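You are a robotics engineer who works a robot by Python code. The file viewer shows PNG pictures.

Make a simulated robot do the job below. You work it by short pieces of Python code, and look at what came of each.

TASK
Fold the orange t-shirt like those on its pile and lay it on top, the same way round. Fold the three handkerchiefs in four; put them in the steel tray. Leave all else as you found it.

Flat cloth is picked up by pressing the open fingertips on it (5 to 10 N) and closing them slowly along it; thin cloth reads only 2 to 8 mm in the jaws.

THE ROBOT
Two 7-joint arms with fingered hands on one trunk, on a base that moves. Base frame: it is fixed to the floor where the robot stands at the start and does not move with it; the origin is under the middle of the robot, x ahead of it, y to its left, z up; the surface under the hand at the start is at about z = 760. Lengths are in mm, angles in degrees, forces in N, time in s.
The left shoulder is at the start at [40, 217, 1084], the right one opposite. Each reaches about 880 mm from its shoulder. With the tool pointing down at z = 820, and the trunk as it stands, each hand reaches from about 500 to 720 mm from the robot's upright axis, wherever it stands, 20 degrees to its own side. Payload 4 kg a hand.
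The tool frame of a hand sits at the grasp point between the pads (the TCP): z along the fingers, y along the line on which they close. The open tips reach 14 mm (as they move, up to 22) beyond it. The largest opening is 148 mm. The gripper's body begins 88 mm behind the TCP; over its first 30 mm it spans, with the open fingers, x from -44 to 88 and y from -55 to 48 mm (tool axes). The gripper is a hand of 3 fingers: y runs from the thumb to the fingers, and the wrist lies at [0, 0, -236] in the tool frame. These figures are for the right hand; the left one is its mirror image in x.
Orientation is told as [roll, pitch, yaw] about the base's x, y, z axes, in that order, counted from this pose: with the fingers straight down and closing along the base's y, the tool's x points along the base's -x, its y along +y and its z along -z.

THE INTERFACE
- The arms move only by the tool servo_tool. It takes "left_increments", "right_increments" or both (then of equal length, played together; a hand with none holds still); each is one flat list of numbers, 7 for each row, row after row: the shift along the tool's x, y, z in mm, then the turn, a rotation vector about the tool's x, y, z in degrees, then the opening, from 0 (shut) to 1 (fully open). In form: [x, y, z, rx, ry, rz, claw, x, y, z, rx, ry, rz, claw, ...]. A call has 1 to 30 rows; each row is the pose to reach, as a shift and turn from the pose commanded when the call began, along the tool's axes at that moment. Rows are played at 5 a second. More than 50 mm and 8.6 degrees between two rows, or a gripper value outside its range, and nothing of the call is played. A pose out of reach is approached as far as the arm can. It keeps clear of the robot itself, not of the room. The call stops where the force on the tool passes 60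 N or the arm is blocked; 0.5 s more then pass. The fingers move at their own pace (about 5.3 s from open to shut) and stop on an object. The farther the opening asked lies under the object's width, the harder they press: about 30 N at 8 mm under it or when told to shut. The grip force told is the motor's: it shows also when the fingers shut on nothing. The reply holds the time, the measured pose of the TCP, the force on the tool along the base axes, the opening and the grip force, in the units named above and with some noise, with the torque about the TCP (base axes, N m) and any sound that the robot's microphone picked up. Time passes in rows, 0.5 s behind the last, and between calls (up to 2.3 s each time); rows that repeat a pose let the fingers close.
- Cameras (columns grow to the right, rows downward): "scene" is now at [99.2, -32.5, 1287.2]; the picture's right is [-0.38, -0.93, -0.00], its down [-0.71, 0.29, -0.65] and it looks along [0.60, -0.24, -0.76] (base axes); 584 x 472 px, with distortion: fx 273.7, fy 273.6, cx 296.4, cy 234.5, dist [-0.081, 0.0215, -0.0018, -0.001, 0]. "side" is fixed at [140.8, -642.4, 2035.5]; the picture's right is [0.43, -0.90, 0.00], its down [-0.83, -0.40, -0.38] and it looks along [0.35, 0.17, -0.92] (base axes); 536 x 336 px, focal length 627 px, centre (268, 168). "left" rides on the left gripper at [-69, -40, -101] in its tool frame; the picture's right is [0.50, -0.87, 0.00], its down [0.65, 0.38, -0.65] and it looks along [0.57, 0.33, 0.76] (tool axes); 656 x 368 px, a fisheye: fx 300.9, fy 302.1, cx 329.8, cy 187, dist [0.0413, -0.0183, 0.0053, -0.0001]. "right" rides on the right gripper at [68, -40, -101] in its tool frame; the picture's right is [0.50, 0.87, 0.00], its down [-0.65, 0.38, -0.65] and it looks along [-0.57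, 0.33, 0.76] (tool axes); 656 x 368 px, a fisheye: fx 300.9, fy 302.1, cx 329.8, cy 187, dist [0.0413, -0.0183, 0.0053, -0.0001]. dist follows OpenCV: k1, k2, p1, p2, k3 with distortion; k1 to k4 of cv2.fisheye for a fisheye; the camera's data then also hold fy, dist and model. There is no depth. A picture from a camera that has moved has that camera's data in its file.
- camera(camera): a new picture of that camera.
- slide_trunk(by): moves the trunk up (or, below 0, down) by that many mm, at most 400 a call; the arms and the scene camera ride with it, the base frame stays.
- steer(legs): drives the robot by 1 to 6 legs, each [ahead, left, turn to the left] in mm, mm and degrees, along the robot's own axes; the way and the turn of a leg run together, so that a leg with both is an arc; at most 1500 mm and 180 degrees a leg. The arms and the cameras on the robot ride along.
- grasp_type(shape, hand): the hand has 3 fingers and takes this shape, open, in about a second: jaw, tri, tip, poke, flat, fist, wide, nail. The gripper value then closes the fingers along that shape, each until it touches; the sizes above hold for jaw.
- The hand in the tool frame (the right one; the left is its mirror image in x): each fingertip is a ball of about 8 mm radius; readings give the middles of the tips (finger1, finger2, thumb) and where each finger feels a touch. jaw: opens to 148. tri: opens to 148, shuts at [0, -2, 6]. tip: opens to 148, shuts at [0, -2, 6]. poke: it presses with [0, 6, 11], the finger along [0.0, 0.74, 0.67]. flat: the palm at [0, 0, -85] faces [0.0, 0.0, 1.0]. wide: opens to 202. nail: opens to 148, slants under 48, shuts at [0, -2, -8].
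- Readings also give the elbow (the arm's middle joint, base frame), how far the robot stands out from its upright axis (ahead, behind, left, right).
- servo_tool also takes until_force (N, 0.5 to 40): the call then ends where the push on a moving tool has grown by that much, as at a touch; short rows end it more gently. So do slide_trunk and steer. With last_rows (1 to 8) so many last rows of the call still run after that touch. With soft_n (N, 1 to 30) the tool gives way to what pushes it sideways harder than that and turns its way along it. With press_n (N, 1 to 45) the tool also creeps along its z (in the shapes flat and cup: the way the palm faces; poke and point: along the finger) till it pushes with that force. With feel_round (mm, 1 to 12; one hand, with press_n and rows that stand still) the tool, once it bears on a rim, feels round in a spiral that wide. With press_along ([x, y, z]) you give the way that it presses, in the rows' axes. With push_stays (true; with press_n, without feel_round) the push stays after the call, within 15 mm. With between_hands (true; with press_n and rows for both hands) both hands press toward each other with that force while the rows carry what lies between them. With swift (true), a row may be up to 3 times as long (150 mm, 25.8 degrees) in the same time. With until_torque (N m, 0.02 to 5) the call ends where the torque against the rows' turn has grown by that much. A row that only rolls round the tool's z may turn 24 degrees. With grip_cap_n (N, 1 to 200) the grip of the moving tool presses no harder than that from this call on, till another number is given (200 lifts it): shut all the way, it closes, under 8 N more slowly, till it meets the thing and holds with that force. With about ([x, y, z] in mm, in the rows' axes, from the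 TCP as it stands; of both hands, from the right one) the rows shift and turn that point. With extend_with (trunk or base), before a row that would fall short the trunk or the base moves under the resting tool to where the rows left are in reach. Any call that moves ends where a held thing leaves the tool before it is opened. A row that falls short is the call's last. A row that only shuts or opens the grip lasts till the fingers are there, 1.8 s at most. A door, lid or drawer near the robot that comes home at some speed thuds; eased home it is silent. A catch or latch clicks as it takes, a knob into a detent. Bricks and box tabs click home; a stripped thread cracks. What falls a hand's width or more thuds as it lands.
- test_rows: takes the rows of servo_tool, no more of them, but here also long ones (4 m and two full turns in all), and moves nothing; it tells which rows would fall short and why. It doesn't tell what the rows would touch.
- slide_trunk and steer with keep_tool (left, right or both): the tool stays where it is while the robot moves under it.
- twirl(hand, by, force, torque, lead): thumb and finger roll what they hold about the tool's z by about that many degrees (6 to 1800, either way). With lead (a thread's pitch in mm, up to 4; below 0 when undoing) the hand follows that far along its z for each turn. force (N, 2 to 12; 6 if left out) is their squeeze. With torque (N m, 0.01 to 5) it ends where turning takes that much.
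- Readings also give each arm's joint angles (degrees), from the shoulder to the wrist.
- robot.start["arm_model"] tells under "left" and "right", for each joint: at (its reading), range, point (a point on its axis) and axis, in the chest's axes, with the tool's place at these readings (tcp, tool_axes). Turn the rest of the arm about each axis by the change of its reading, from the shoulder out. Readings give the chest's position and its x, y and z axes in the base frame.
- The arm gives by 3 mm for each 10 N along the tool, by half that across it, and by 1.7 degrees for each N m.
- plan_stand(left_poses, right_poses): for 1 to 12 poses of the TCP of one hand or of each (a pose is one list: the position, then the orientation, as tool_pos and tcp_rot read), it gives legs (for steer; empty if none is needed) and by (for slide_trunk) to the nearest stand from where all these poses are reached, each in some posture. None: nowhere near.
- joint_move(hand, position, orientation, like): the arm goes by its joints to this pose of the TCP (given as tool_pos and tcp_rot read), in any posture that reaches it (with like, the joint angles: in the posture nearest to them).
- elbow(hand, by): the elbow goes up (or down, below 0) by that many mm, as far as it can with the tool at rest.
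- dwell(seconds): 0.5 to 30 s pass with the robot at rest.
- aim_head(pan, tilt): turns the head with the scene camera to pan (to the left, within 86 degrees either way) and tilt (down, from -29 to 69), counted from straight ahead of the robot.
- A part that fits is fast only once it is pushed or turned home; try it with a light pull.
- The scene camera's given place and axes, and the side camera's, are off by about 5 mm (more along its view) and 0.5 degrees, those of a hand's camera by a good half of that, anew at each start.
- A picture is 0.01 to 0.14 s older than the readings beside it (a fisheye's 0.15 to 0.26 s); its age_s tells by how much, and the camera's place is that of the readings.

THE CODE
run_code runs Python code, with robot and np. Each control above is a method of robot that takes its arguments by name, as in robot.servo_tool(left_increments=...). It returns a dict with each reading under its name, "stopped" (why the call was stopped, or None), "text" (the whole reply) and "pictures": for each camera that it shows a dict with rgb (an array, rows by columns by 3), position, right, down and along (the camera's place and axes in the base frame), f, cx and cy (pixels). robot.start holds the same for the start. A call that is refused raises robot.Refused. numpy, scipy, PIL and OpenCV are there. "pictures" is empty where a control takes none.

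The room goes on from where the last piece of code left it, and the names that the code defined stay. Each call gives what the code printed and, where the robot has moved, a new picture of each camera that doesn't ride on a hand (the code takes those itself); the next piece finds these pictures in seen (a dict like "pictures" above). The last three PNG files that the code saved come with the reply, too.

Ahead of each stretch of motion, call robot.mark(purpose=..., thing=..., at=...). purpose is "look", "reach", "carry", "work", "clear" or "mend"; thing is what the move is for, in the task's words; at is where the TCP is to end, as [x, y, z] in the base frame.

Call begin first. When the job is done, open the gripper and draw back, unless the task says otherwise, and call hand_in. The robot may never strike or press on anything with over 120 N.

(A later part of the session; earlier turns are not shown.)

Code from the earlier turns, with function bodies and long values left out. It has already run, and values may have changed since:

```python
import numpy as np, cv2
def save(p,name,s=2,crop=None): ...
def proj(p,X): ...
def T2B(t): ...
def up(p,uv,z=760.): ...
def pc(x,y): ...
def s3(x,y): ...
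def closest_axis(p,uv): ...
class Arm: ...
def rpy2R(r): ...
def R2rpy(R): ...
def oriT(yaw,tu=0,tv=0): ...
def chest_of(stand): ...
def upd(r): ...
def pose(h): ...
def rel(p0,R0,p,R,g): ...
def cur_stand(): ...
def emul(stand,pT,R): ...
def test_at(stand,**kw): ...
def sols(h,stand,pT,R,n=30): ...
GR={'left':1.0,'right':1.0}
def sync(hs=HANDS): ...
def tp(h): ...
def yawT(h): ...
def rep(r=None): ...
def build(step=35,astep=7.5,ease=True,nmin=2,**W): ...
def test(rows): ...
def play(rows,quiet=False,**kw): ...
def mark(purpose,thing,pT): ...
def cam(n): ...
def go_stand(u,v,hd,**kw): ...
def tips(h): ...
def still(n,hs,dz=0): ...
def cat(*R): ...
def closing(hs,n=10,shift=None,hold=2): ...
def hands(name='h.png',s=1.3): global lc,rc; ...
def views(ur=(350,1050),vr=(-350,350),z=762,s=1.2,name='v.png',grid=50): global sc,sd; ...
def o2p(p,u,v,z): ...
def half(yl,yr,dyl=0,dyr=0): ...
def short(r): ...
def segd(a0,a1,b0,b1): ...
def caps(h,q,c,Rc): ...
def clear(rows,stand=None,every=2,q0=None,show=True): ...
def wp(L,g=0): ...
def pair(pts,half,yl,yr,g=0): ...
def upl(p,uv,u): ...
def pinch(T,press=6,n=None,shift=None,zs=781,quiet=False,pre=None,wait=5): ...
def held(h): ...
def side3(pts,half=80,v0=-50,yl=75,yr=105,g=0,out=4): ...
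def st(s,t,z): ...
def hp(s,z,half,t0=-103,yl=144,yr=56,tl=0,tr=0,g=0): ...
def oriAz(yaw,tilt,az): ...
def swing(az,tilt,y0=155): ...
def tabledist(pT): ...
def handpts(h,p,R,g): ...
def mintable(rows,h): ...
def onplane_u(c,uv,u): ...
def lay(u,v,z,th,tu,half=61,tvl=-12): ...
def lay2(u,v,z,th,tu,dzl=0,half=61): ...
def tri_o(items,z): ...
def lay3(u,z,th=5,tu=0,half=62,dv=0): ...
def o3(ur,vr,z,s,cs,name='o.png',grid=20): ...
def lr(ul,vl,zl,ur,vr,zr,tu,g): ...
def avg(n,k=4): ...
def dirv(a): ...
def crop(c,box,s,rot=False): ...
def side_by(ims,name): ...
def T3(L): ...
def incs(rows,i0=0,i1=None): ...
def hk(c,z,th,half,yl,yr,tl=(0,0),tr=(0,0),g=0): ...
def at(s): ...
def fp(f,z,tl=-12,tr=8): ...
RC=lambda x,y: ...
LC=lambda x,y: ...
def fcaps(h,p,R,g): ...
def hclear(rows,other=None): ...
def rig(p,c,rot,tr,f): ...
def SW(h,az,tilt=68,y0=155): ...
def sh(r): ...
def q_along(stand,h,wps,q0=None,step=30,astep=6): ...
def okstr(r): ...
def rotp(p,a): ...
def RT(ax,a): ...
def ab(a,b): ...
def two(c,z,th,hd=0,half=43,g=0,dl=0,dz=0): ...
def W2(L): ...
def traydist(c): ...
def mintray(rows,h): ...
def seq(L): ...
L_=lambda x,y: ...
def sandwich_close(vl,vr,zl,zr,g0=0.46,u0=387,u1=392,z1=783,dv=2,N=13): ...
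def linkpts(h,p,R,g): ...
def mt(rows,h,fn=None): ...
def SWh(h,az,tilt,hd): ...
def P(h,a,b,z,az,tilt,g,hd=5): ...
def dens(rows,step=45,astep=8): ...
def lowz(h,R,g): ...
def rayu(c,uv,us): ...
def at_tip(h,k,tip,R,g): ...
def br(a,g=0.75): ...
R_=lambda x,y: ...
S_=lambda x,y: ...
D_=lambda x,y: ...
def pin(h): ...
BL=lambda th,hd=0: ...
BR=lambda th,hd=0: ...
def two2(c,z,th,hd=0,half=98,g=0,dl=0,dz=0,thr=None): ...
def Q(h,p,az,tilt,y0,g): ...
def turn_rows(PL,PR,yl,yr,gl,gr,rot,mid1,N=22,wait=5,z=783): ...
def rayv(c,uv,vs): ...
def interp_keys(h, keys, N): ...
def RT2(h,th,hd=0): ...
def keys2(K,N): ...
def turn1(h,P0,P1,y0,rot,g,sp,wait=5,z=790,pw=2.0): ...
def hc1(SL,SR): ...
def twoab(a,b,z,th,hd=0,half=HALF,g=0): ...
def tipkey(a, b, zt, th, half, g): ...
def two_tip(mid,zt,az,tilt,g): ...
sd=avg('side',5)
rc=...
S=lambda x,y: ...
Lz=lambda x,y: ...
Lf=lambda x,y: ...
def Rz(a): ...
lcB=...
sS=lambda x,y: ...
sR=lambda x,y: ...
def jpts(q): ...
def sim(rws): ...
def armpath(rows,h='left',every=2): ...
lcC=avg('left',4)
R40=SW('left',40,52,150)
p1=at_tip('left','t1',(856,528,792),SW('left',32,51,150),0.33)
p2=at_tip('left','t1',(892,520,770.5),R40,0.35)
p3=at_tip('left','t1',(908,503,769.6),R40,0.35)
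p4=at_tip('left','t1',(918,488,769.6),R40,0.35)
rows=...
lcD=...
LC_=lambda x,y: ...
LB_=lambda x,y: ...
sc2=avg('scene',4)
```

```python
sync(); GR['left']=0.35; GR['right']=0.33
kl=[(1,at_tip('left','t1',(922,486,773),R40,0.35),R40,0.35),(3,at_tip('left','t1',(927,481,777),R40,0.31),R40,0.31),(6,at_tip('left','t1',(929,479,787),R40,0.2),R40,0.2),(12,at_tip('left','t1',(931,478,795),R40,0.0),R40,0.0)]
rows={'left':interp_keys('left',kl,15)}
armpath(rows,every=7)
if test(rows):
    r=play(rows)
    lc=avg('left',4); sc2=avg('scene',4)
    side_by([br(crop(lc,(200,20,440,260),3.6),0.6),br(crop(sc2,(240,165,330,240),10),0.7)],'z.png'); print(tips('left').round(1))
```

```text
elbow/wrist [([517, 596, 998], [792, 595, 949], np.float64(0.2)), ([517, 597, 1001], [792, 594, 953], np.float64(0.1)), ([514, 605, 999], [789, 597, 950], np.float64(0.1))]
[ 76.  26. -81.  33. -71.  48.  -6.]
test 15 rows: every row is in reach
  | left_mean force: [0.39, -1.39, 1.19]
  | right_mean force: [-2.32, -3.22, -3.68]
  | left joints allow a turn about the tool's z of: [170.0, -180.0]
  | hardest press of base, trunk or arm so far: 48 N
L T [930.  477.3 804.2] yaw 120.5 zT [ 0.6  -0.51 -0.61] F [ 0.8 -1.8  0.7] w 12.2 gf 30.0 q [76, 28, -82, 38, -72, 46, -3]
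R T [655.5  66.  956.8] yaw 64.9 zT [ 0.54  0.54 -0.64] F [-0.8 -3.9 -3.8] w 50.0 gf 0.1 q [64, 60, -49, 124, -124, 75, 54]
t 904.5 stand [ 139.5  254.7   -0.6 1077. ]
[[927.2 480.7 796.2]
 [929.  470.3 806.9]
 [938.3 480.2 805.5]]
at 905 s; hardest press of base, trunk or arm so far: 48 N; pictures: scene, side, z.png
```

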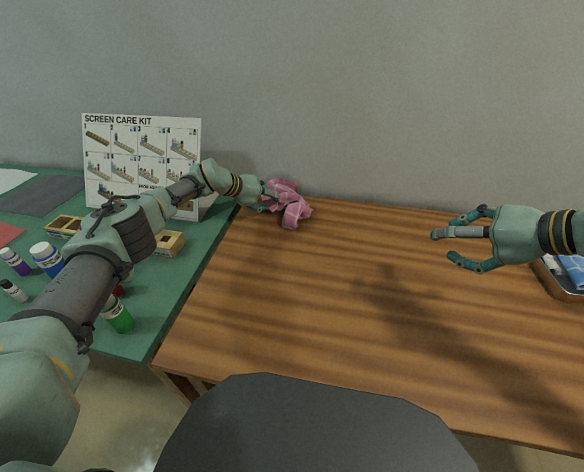

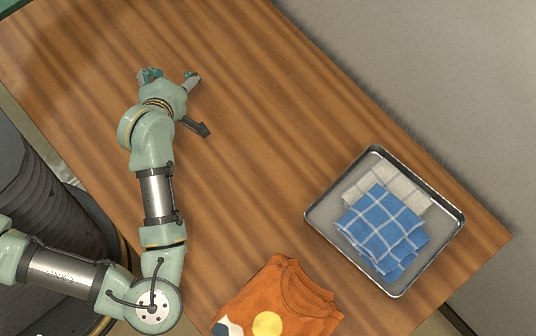

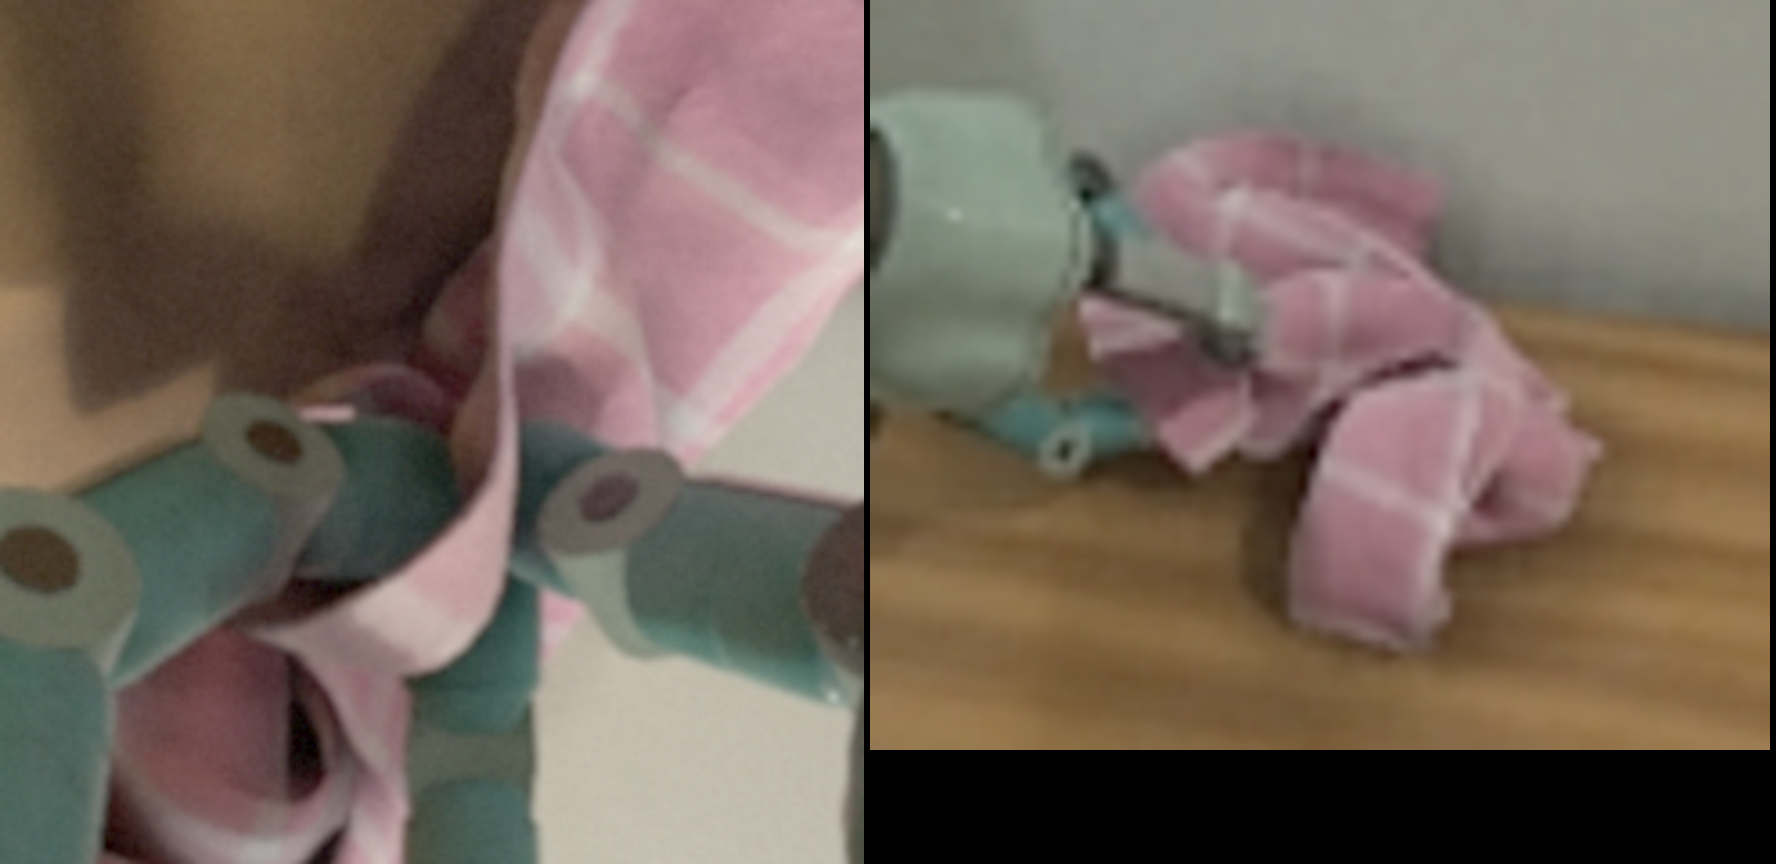

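```python
sync(); GR['left']=0; GR['right']=0.33
rows=build(step=22,astep=4,left=[([905,455,880],SW('left',40,52,150),0),([830,400,1020],SW('left',42,55,150),0),([730,330,1150],SW('left',45,58,150),0)])
armpath(rows,every=4); clear(rows); hclear(rows)
if test(rows):
    mark('carry','pink handkerchief',[630,115,1150])
    r=play(rows)
    sc=avg('scene',1); save(sc['rgb'],'s.png',2)
```

```text
elbow/wrist [([511, 616, 1002], [786, 595, 956], np.float64(0.1)), ([496, 660, 1052], [761, 573, 1029], np.float64(0.0)), ([480, 686, 1099], [725, 552, 1096], np.float64(0.0)), ([464, 699, 1140], [683, 527, 1160], np.float64(0.0)), ([450, 703, 1177], [639, 501, 1219], np.float64(0.0)), ([438, 699, 1211], [593, 474, 1270], np.float64(0.3)), ([437, 698, 1215], [589, 471, 1275], np.float64(0.1))]
[ 119.   43.  -95.  103. -100.   52.   70.]
clearance (264, 21, 'palm', 'palm') ik err 0.2 {'left': [119, 43, -95, 103, -100, 52, 70], 'right': [64, 60, -49, 124, -124, 75, 54]}
hand clearance (269, 21, 2, 5)
test 22 rows: every row is in reach
  | left joints allow a turn about the tool's z of: [240.0, -100.0]
  | hardest press of base, trunk or arm so far: 48 N
L T [ 730.   331.1 1150.2] yaw 117.9 zT [ 0.6  -0.6  -0.53] F [ 1.3 -0.7  0.1] w 12.2 gf 29.2 q [120, 43, -96, 103, -98, 52, 70]
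R T [655.5  66.  956.8] yaw 64.9 zT [ 0.54  0.54 -0.64] F [-0.9 -3.9 -3.1] w 50.0 gf 0.1 q [64, 60, -49, 124, -124, 75, 54]
t 910.2 stand [ 139.5  254.7   -0.6 1076.9]
at 911 s; hardest press of base, trunk or arm so far: 48 N; pictures: scene, side, s.png
```

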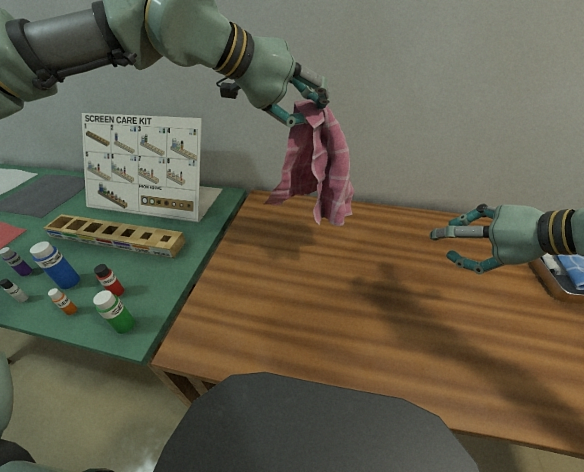

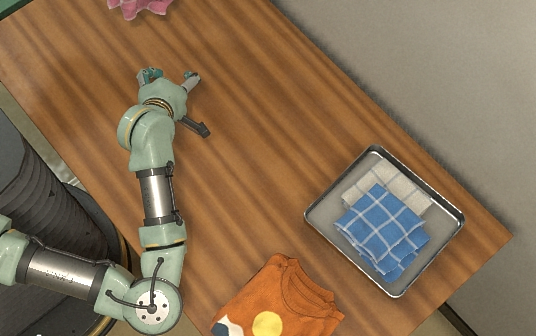

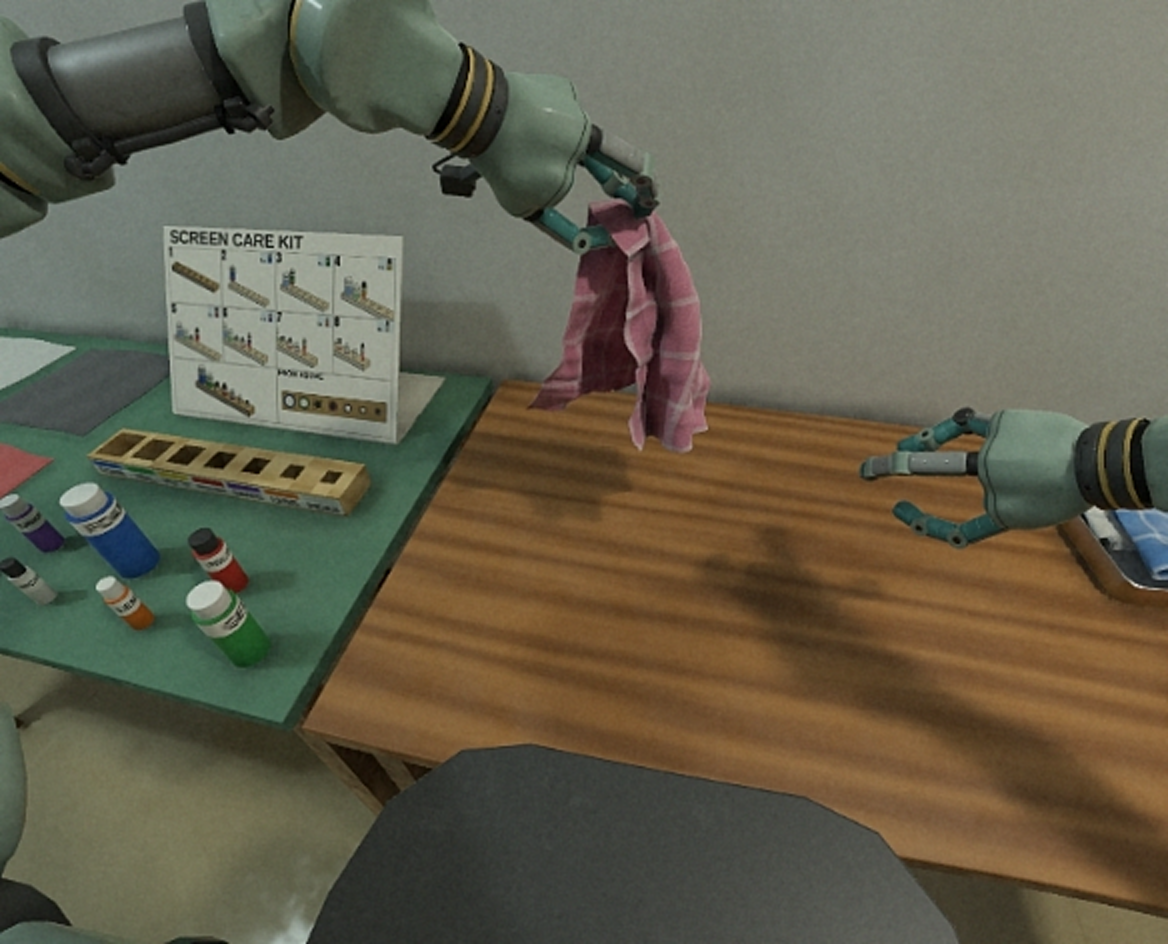

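```python
go_stand(40,40,0)
r=robot.aim_head(pan=3,tilt=42)
sync(); GR['left']=0; GR['right']=0.33
def look_hang(k=3):
    global sc,sd,lc,rc
    sc=avg('scene',k); sd=avg('side',k); lc=avg('left',2); rc=avg('right',2)
look_hang()
p=tp('left'); a=np.ravel(proj(sc,T2B(p-[0,0,170]))).astype(int); b=np.ravel(proj(sd,T2B(p-[0,0,200]))).astype(int); print(a,b)
BX=(a[0]-75,a[1]-100,a[0]+75,a[1]+90); BS=(b[0]-85,max(0,b[1]-85),b[0]+85,b[1]+85)
side_by([br(crop(sc,BX,5),0.7),br(crop(sd,BS,5),0.7)],'z.png'); print(BX,BS)
save(br(np.hstack([lc['rgb'],rc['rgb']]),0.65),'h.png',1.5)
```

```text
| hardest press of base, trunk or arm so far: 48 N
L T [ 628.5  121.5 1150.7] yaw 118.3 zT [ 0.6  -0.6  -0.53] F [ 1.7 -0.9  0.8] w 12.2 gf 30.5 q [120, 43, -96, 104, -99, 52, 70]
R T [ 556.9 -144.4  957. ] yaw 65.4 zT [ 0.54  0.55 -0.64] F [-0.4 -3.4 -3.8] w 50.0 gf 0.2 q [64, 60, -49, 124, -124, 75, 54]
t 913.2 stand [  40.8   44.1   -0.1 1076.9]
[273 189] [145  74]
(np.int64(198), np.int64(89), np.int64(348), np.int64(279)) (np.int64(60), 0, np.int64(230), np.int64(159))
at 917 s; hardest press of base, trunk or arm so far: 48 N; pictures: scene, side, z.png, h.png
```

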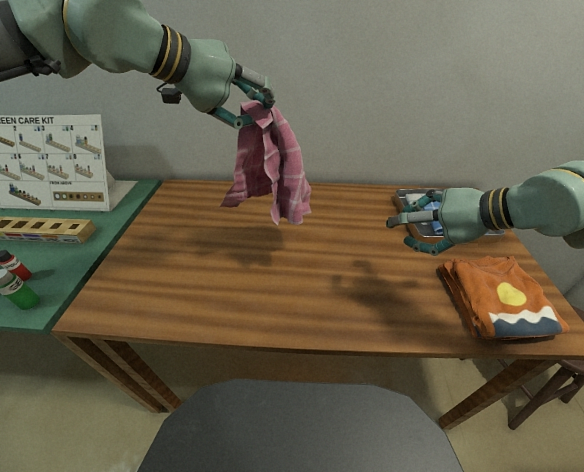

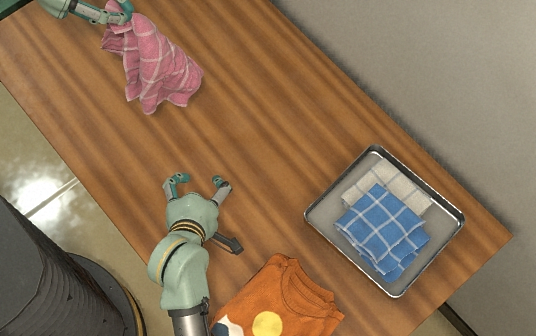

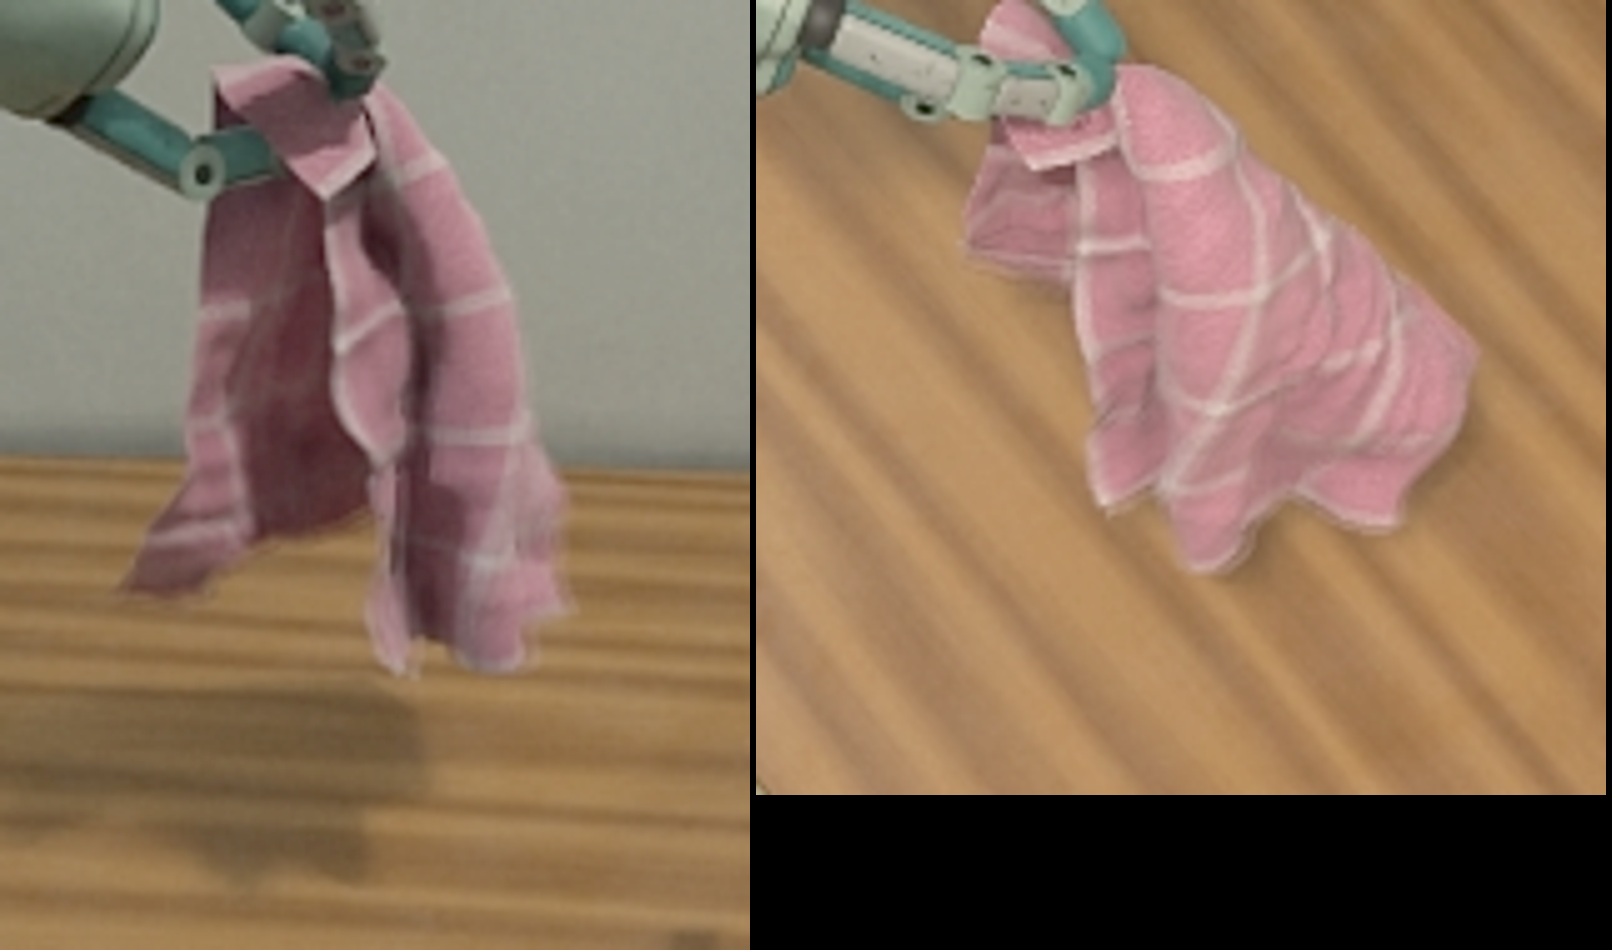

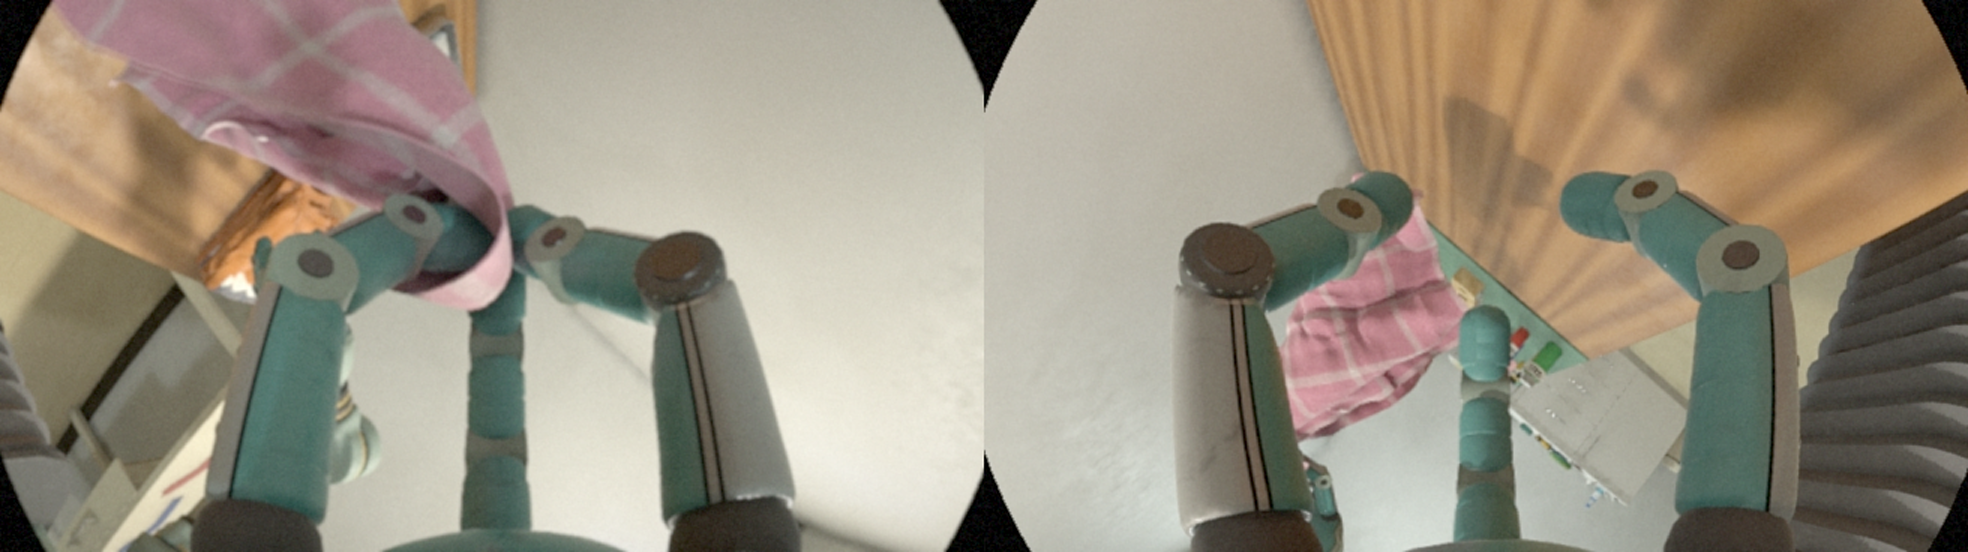

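```python
look_hang(4)
BX=(205,90,325,235); BS=(85,0,215,125)
side_by([br(crop(sc,BX,7),0.7),br(crop(sd,BS,8),0.7)],'z.png')
side_by([br(crop(lc,(20,0,380,230),3),0.65),br(crop(rc,(180,100,340,310),4),0.65)],'h.png')
```

```text
at 917 s; hardest press of base, trunk or arm so far: 48 N; pictures: z.png, h.png
```

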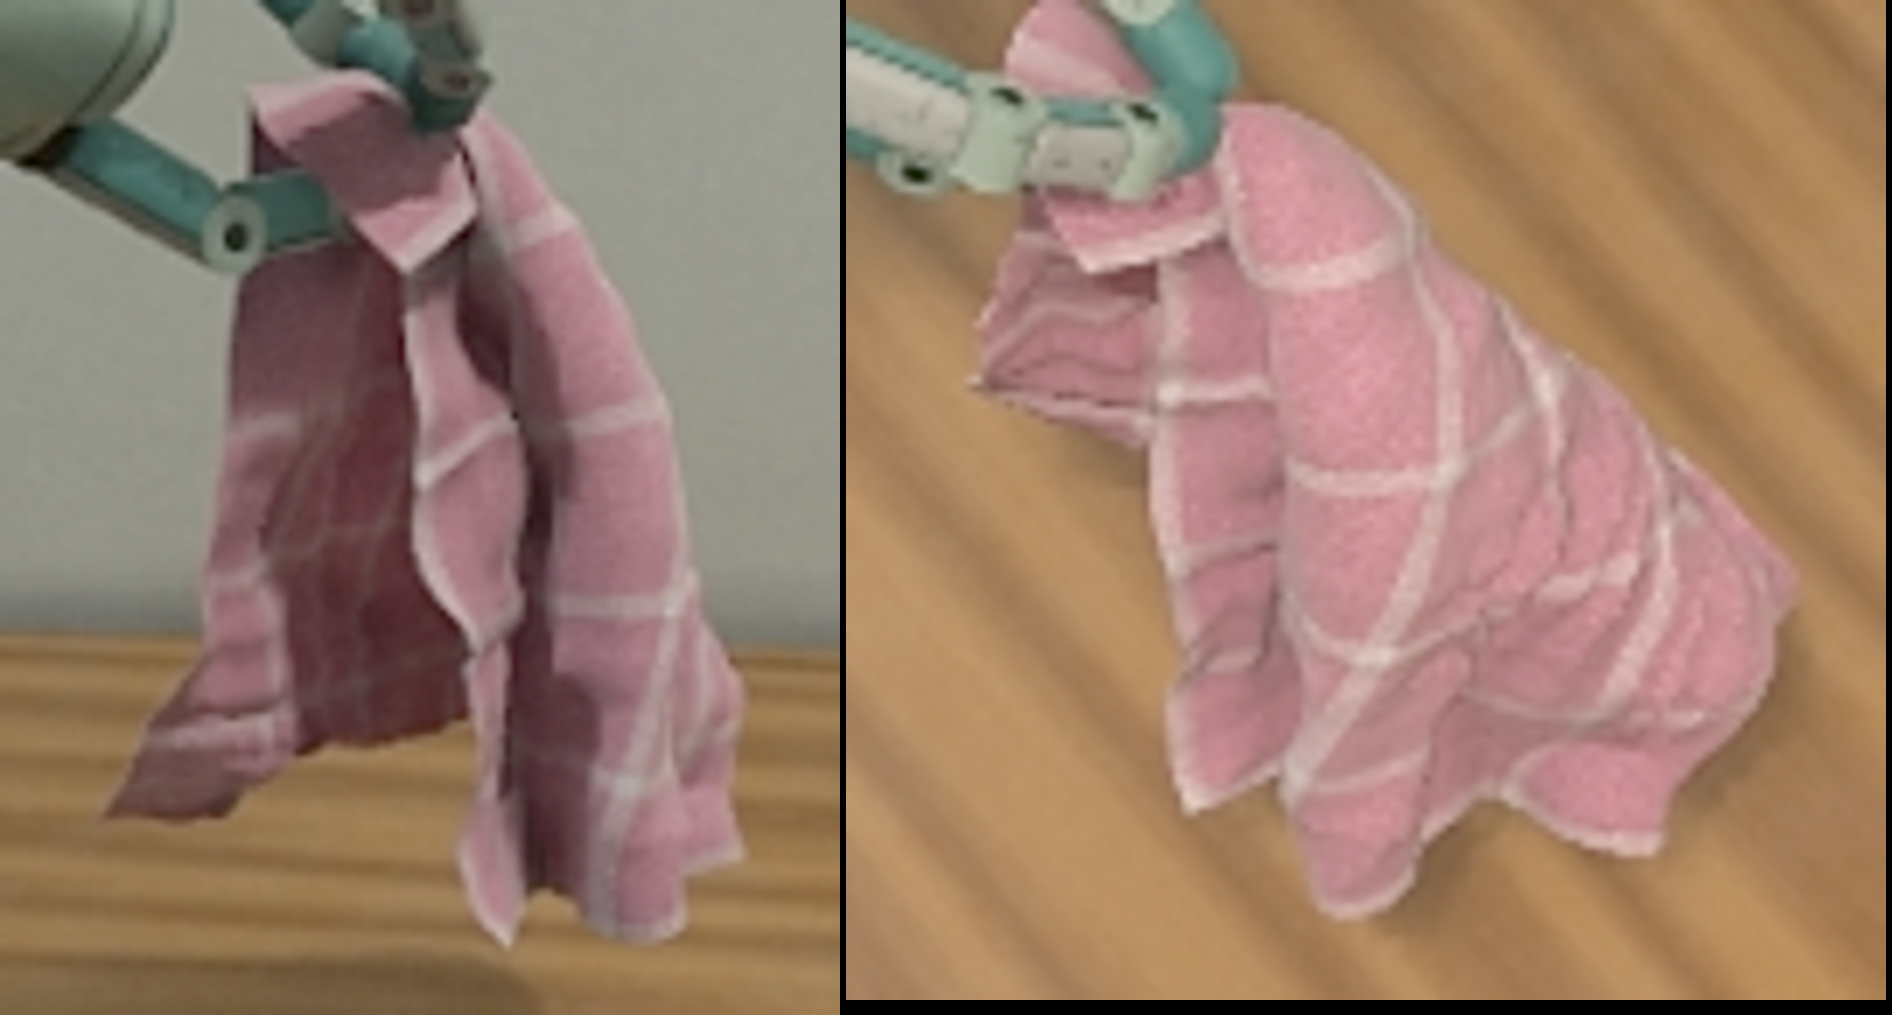

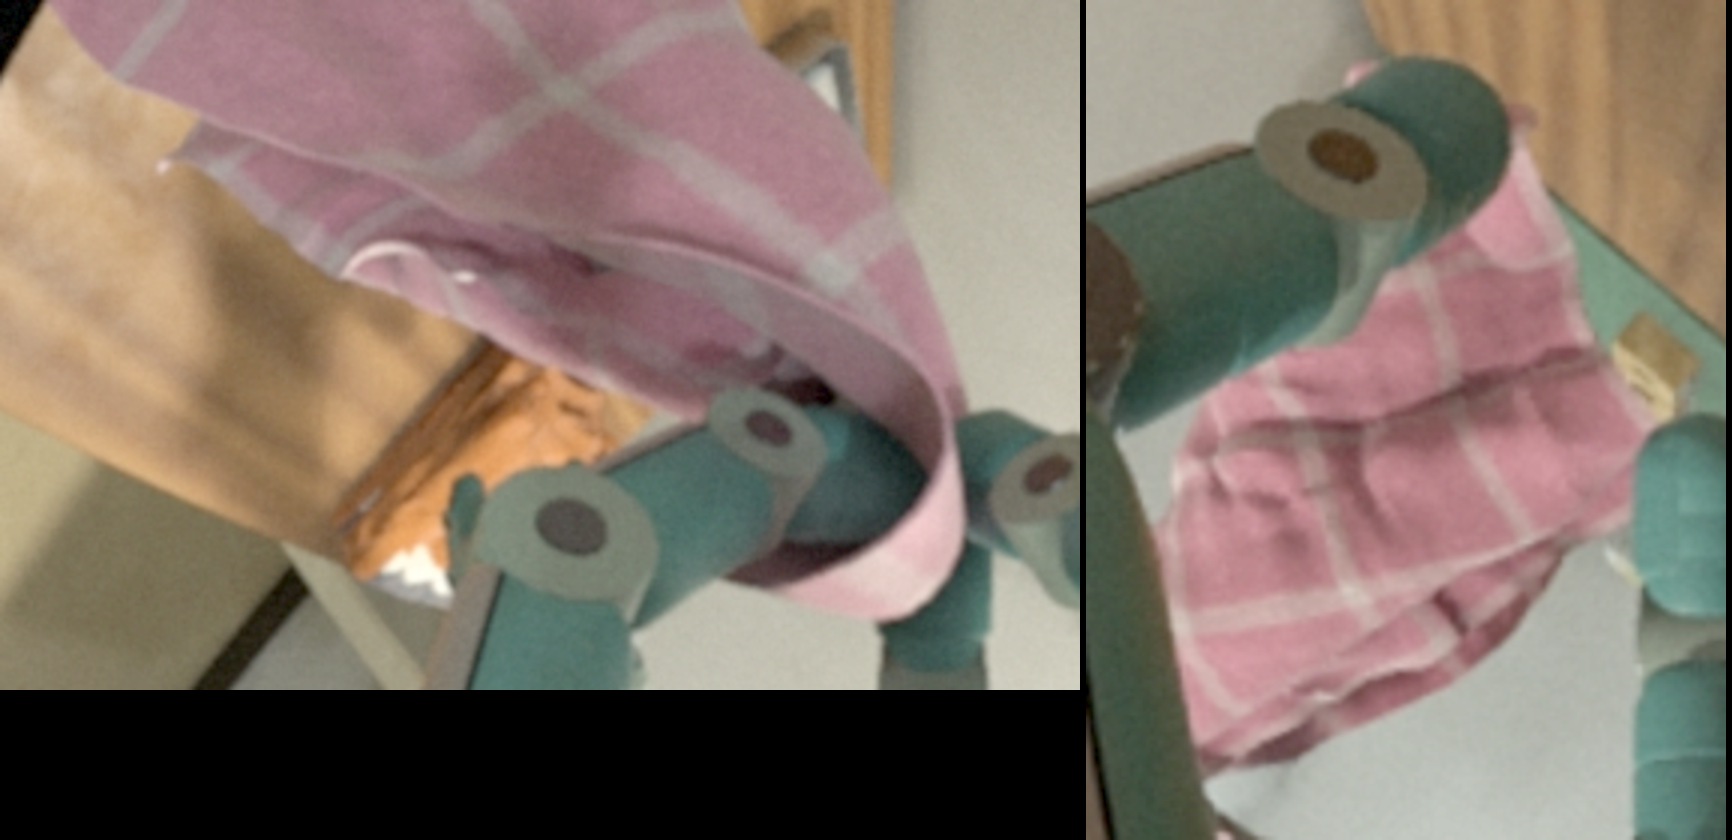

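```python
zs=lambda x,y:(205+x/7-0.43,90+y/7-0.43); zd=lambda x,y:(85+(x-846)/8-0.44,y/8-0.44); zl=lambda x,y:(20+x/3-0.33,y/3-0.33)
print('tips',tips('left').round(0))
for nm,a,b in (('C2',(405,272),(1088,272)),('hem bend',(476,208),(1225,225)),('hem top',(466,150),(1222,150)),('left stripe',(248,92),(1010,50)),('hem s2',(420,480),(1155,402)),('hem s3',(470,650),(1175,572)),('hem s4',(478,790),(1180,685)),('CA',(508,947),(1192,812)),('CA bottom',(528,893),(1283,765)),('bulge',(640,940),(1352,915)),('bulge2',(742,858),(1660,850)),('CB',(103,820),(972,385))):
    print(nm,T3([(sc,zs(*a)),(sd,zd(*b))]))
print('CA w/ left',T3([(sc,zs(508,947)),(sd,zd(1192,812)),(lc,zl(160,168))]))
```

```text
tips [[ 627.  124. 1142.]
 [ 627.  114. 1153.]
 [ 637.  123. 1152.]]
C2 (array([ 601.,  126., 1118.]), [3.1, 3.1])
hem bend (array([ 629.,  112., 1123.]), [2.9, 2.9])
hem top (array([ 636.,  116., 1137.]), [0.9, 0.9])
left stripe (array([ 613.,  160., 1154.]), [5.3, 5.3])
hem s2 (array([ 605.,  127., 1061.]), [3.1, 3.1])
hem s3 (array([ 591.,  115., 1019.]), [3.4, 3.4])
hem s4 (array([581., 113., 980.]), [3.7, 3.7])
CA (array([570., 107., 934.]), [1.8, 1.8])
CA bottom (array([595., 104., 934.]), [2.2, 2.2])
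bulge (array([586.,  68., 922.]), [4.9, 4.9])
bulge2 (array([660.,  40., 900.]), [2.0, 2.0])
CB (array([596., 230., 956.]), [1.2, 1.2])
CA w/ left (array([568., 105., 939.]), [3.7, 1.9, 2.4])
at 917 s; hardest press of base, trunk or arm so far: 48 N; pictures: none, as the robot has not moved
```

```python
pL=tp('left')
def spun(pnew,sp,X):
    a=np.radians(sp); M=np.array([[np.cos(a),-np.sin(a),0],[np.sin(a),np.cos(a),0],[0,0,1]]); return np.array(pnew)+M@(np.array(X)-pL)
for pnew,sp in (((680,70,1150),25),((690,90,1150),35),((700,90,1150),42)):
    ca=spun(pnew,sp,(569,106,936)); cl=spun(pnew,sp,(594,108,957)); az=sp-7
    Rr=SW('right',az+3,72,120); pre=cl-75*np.array([np.cos(np.radians(az)),np.sin(np.radians(az)),0])
    rows=build(step=25,left=[(list((pL+pnew)/2),SW('left',45-sp/2,58,150),0),(list(pnew),SW('left',45-sp,58,150),0),(list(pnew),SW('left',45-sp,58,150),0)],right=[(list((tp('right')+pre)/2+[-15,0,0]),SW('right',(45+az)/2,62,135),0.3),(list(pre),Rr,0.26),(list(cl),Rr,0.26)])
    print(sp,ca.round(0),cl.round(0)); test(rows); clear(rows); armpath(rows,'right',every=20)
L=linkpts('right',T2B(cl),Rr,0.26); print({k:(L[k][0]-cl).round(0).tolist() for k in L})
```

```text
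25 [633.  31. 935.] [654.  43. 956.]
test 12 rows: right hand would fall short: row 5, 6, 7, 8, 9, 10, 11, 12 (row 5: joint 5 at its end (1 is at the shoulder); short by 20.0 mm and 4.0 degrees; another posture of the arm reaches the last pose; with extend_with the robot looks for a place from which the rows are in reach)
clearance (80, 11, 'palm', 'palm') ik err 92.9 {'left': [125, 25, -105, 97, -126, 63, 109], 'right': [121, 21, -129, 112, -163, 57, 125]}
elbow/wrist [([273, -475, 1002], [424, -263, 1105], np.float64(0.0)), ([386, -244, 1264], [481, -37, 1103], np.float64(74.0))]
[ 125.   15. -133.  110. -160.   50.  132.]
35 [650.  43. 935.] [669.  59. 956.]
test 13 rows: right hand would fall short: row 6, 7, 8, 9, 10, 11, 12, 13 (row 6: joint 5 at its end (1 is at the shoulder); short by 13.0 mm and 2.0 degrees; another posture of the arm reaches the last pose; with extend_with the robot looks for a place from which the rows are in reach)
clearance (112, 12, 'palm', 'palm') ik err 54.3 {'left': [127, 22, -108, 96, -131, 70, 116], 'right': [74, 32, -74, 108, -163, 57, 69]}
elbow/wrist [([273, -475, 1002], [426, -265, 1105], np.float64(0.4)), ([387, -332, 958], [510, -98, 1048], np.float64(51.4))]
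[  66.   30.  -61.  106. -160.   63.   54.]
42 [666.  39. 935.] [683.  57. 956.]
test 12 rows: right hand would fall short: row 7, 8, 9, 10, 11, 12 (row 7: joint 5 at its end (1 is at the shoulder); short by 6.0 mm and 1.0 degrees; another posture of the arm reaches the last pose; with extend_with the robot looks for a place from which the rows are in reach)
clearance (104, 11, 'palm', 'palm') ik err 10.8 {'left': [128, 18, -109, 92, -133, 75, 120], 'right': [63, 27, -59, 105, -163, 57, 52]}
elbow/wrist [([273, -474, 1002], [427, -265, 1104], np.float64(0.3)), ([387, -321, 945], [516, -89, 1033], np.float64(10.8))]
[  64.   28.  -61.  104. -160.   55.   52.]
{'t0': [19.0, -3.0, 21.0], 'd0': [10.0, -17.0, 37.0], 'k0': [-7.0, -39.0, 58.0], 'p0': [-23.0, -48.0, 59.0], 'q0': [-42.0, -59.0, 60.0], 't1': [7.0, -12.0, -24.0], 'd1': [-7.0, -30.0, -28.0], 'k1': [-29.0, -57.0, -30.0], 'p1': [-43.0, -64.0, -20.0], 'q1': [-59.0, -72.0, -8.0], 't2': [-12.0, 25.0, -2.0], 'd2': [-35.0, 23.0, 4.0], 'k2': [-67.0, 15.0, 14.0], 'p2': [-77.0, 0.0, 20.0], 'q2': [-88.0, -17.0, 26.0], 'cam': [-29.0, -125.0, 33.0], 'body': [-79.0, -61.0, 32.0]}
at 917 s; hardest press of base, trunk or arm so far: 48 N; pictures: scene, side
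```

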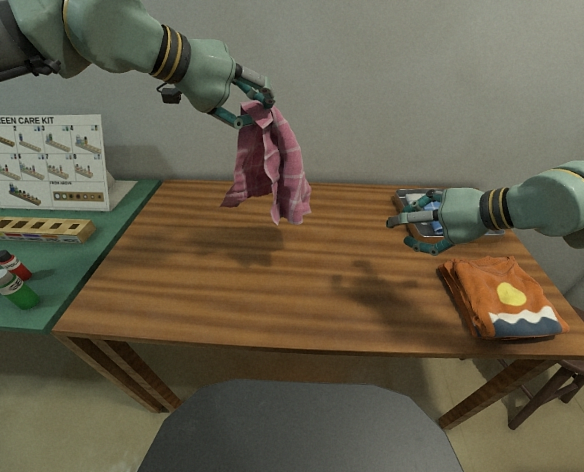

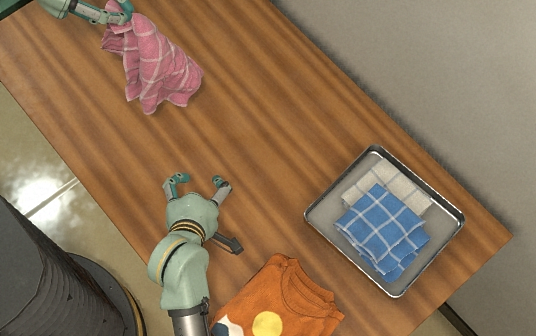

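```python
for pnew,sp,tl in (((690,30,1150),42,64),((690,30,1150),48,66),((700,60,1150),50,66)):
    ca=spun(pnew,sp,(569,106,936)); cl=spun(pnew,sp,(594,108,957)); az=sp-7
    Rr=SW('right',az+3,tl,120); pre=cl-80*np.array([np.cos(np.radians(az)),np.sin(np.radians(az)),0])
    rows=build(step=25,left=[(list((pL+pnew)/2),SW('left',45-sp/2,58,150),0),(list(pnew),SW('left',45-sp,58,150),0),(list(pnew),SW('left',45-sp,58,150),0)],right=[(list((tp('right')+pre)/2+[-15,0,0]),SW('right',(45+az)/2,58,135),0.3),(list(pre),Rr,0.26),(list(cl),Rr,0.26)])
    print(sp,ca.round(0),cl.round(0)); test(rows); clear(rows)
```

```text
42 [656. -21. 935.] [673.  -3. 956.]
test 11 rows: every row is in reach
clearance (94, 10, 'palm', 'palm') ik err 0.2 {'left': [128, 10, -109, 88, -132, 78, 122], 'right': [67, 35, -60, 109, -152, 63, 46]}
48 [662. -25. 935.] [677.  -5. 956.]
test 12 rows: every row is in reach
clearance (97, 11, 'palm', 'palm') ik err 0.2 {'left': [129, 6, -110, 86, -133, 83, 125], 'right': [65, 36, -58, 105, -141, 55, 36]}
50 [674.   4. 935.] [688.  25. 956.]
test 12 rows: every row is in reach
clearance (97, 11, 'palm', 'palm') ik err 0.2 {'left': [129, 9, -111, 86, -133, 83, 124], 'right': [67, 32, -59, 100, -139, 54, 34]}
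at 917 s; hardest press of base, trunk or arm so far: 48 N; pictures: scene, side
```

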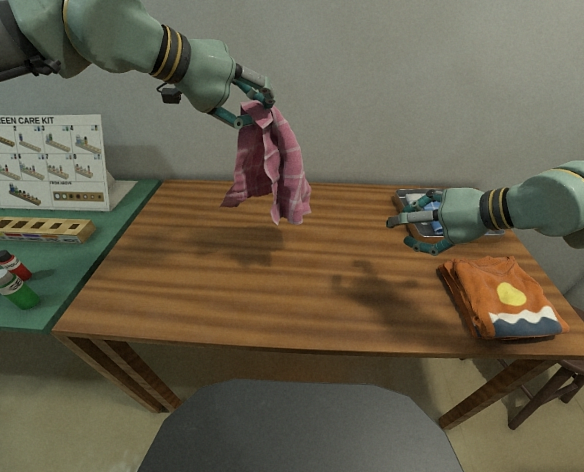

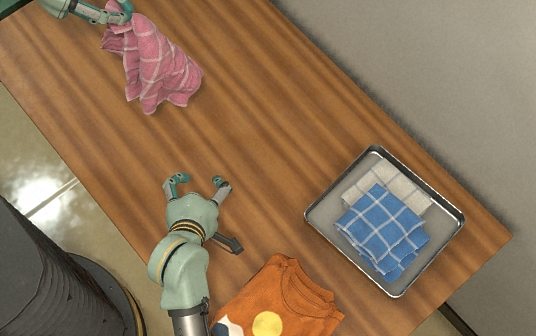

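```python
pnew,sp,tl=(700,60,1150),50,66
cl=spun(pnew,sp,(594,108,957)); az=sp-7
Rr=SW('right',az+3,tl,120); pre=cl-90*np.array([np.cos(np.radians(az)),np.sin(np.radians(az)),0])
rows=build(step=12,astep=4,left=[(list((pL+pnew)/2),SW('left',45-sp/2,58,150),0),(list(pnew),SW('left',45-sp,58,150),0)],right=[(list((tp('right')+pre)/2+[-10,0,0]),SW('right',(45+az)/2,58,135),0.3),(list(pre),Rr,0.26)])
print(len(rows['left']))
if test(rows):
    mark('reach','pink handkerchief',list(cl))
    r=play(rows)
    look_hang(1)
```

```text
15
test 15 rows: every row is in reach
  | left joints allow a turn about the tool's z of: [310.0, -70.0]
  | right joints allow a turn about the tool's z of: [180.0, -270.0]
  | hardest press of base, trunk or arm so far: 48 N
L T [ 700.6   60.7 1149.2] yaw 168.0 zT [ 0.85  0.07 -0.53] F [ 1.  -0.9  2.1] w 12.1 gf 30.0 q [129, 10, -110, 88, -134, 84, 124]
R T [622.4 -35.1 956. ] yaw 81.0 zT [ 0.63  0.66 -0.41] F [-0.8 -4.4 -4. ] w 38.0 gf 0.1 q [61, 45, -55, 118, -140, 57, 38]
t 921.4 stand [  40.7   44.2   -0.1 1076.4]
at 922 s; hardest press of base, trunk or arm so far: 48 N; pictures: scene, side
```

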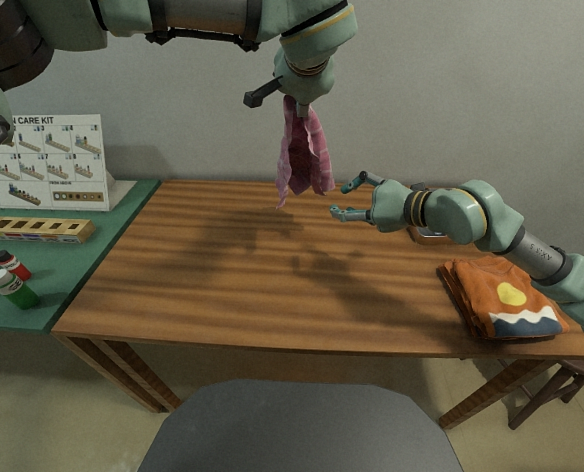

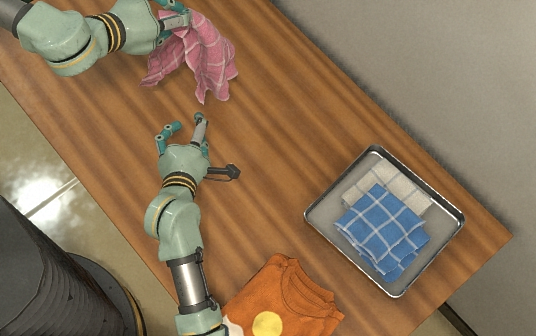

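```python
look_hang(4)
p=np.array([674,4,990.]); a=np.ravel(proj(sc,T2B(p))).astype(int); b=np.ravel(proj(sd,T2B(p))).astype(int); print(a,b)
BX=(a[0]-70,a[1]-90,a[0]+50,a[1]+55); BS=(b[0]-70,b[1]-75,b[0]+60,b[1]+50); print(BX,BS)
side_by([br(crop(sc,BX,7),0.7),br(crop(sd,BS,8),0.7)],'z.png')
save(br(rc['rgb'],0.7),'h.png',2.4)
```

```text
[329 175] [197  90]
(np.int64(259), np.int64(85), np.int64(379), np.int64(230)) (np.int64(127), np.int64(15), np.int64(257), np.int64(140))
at 922 s; hardest press of base, trunk or arm so far: 48 N; pictures: z.png, h.png
```

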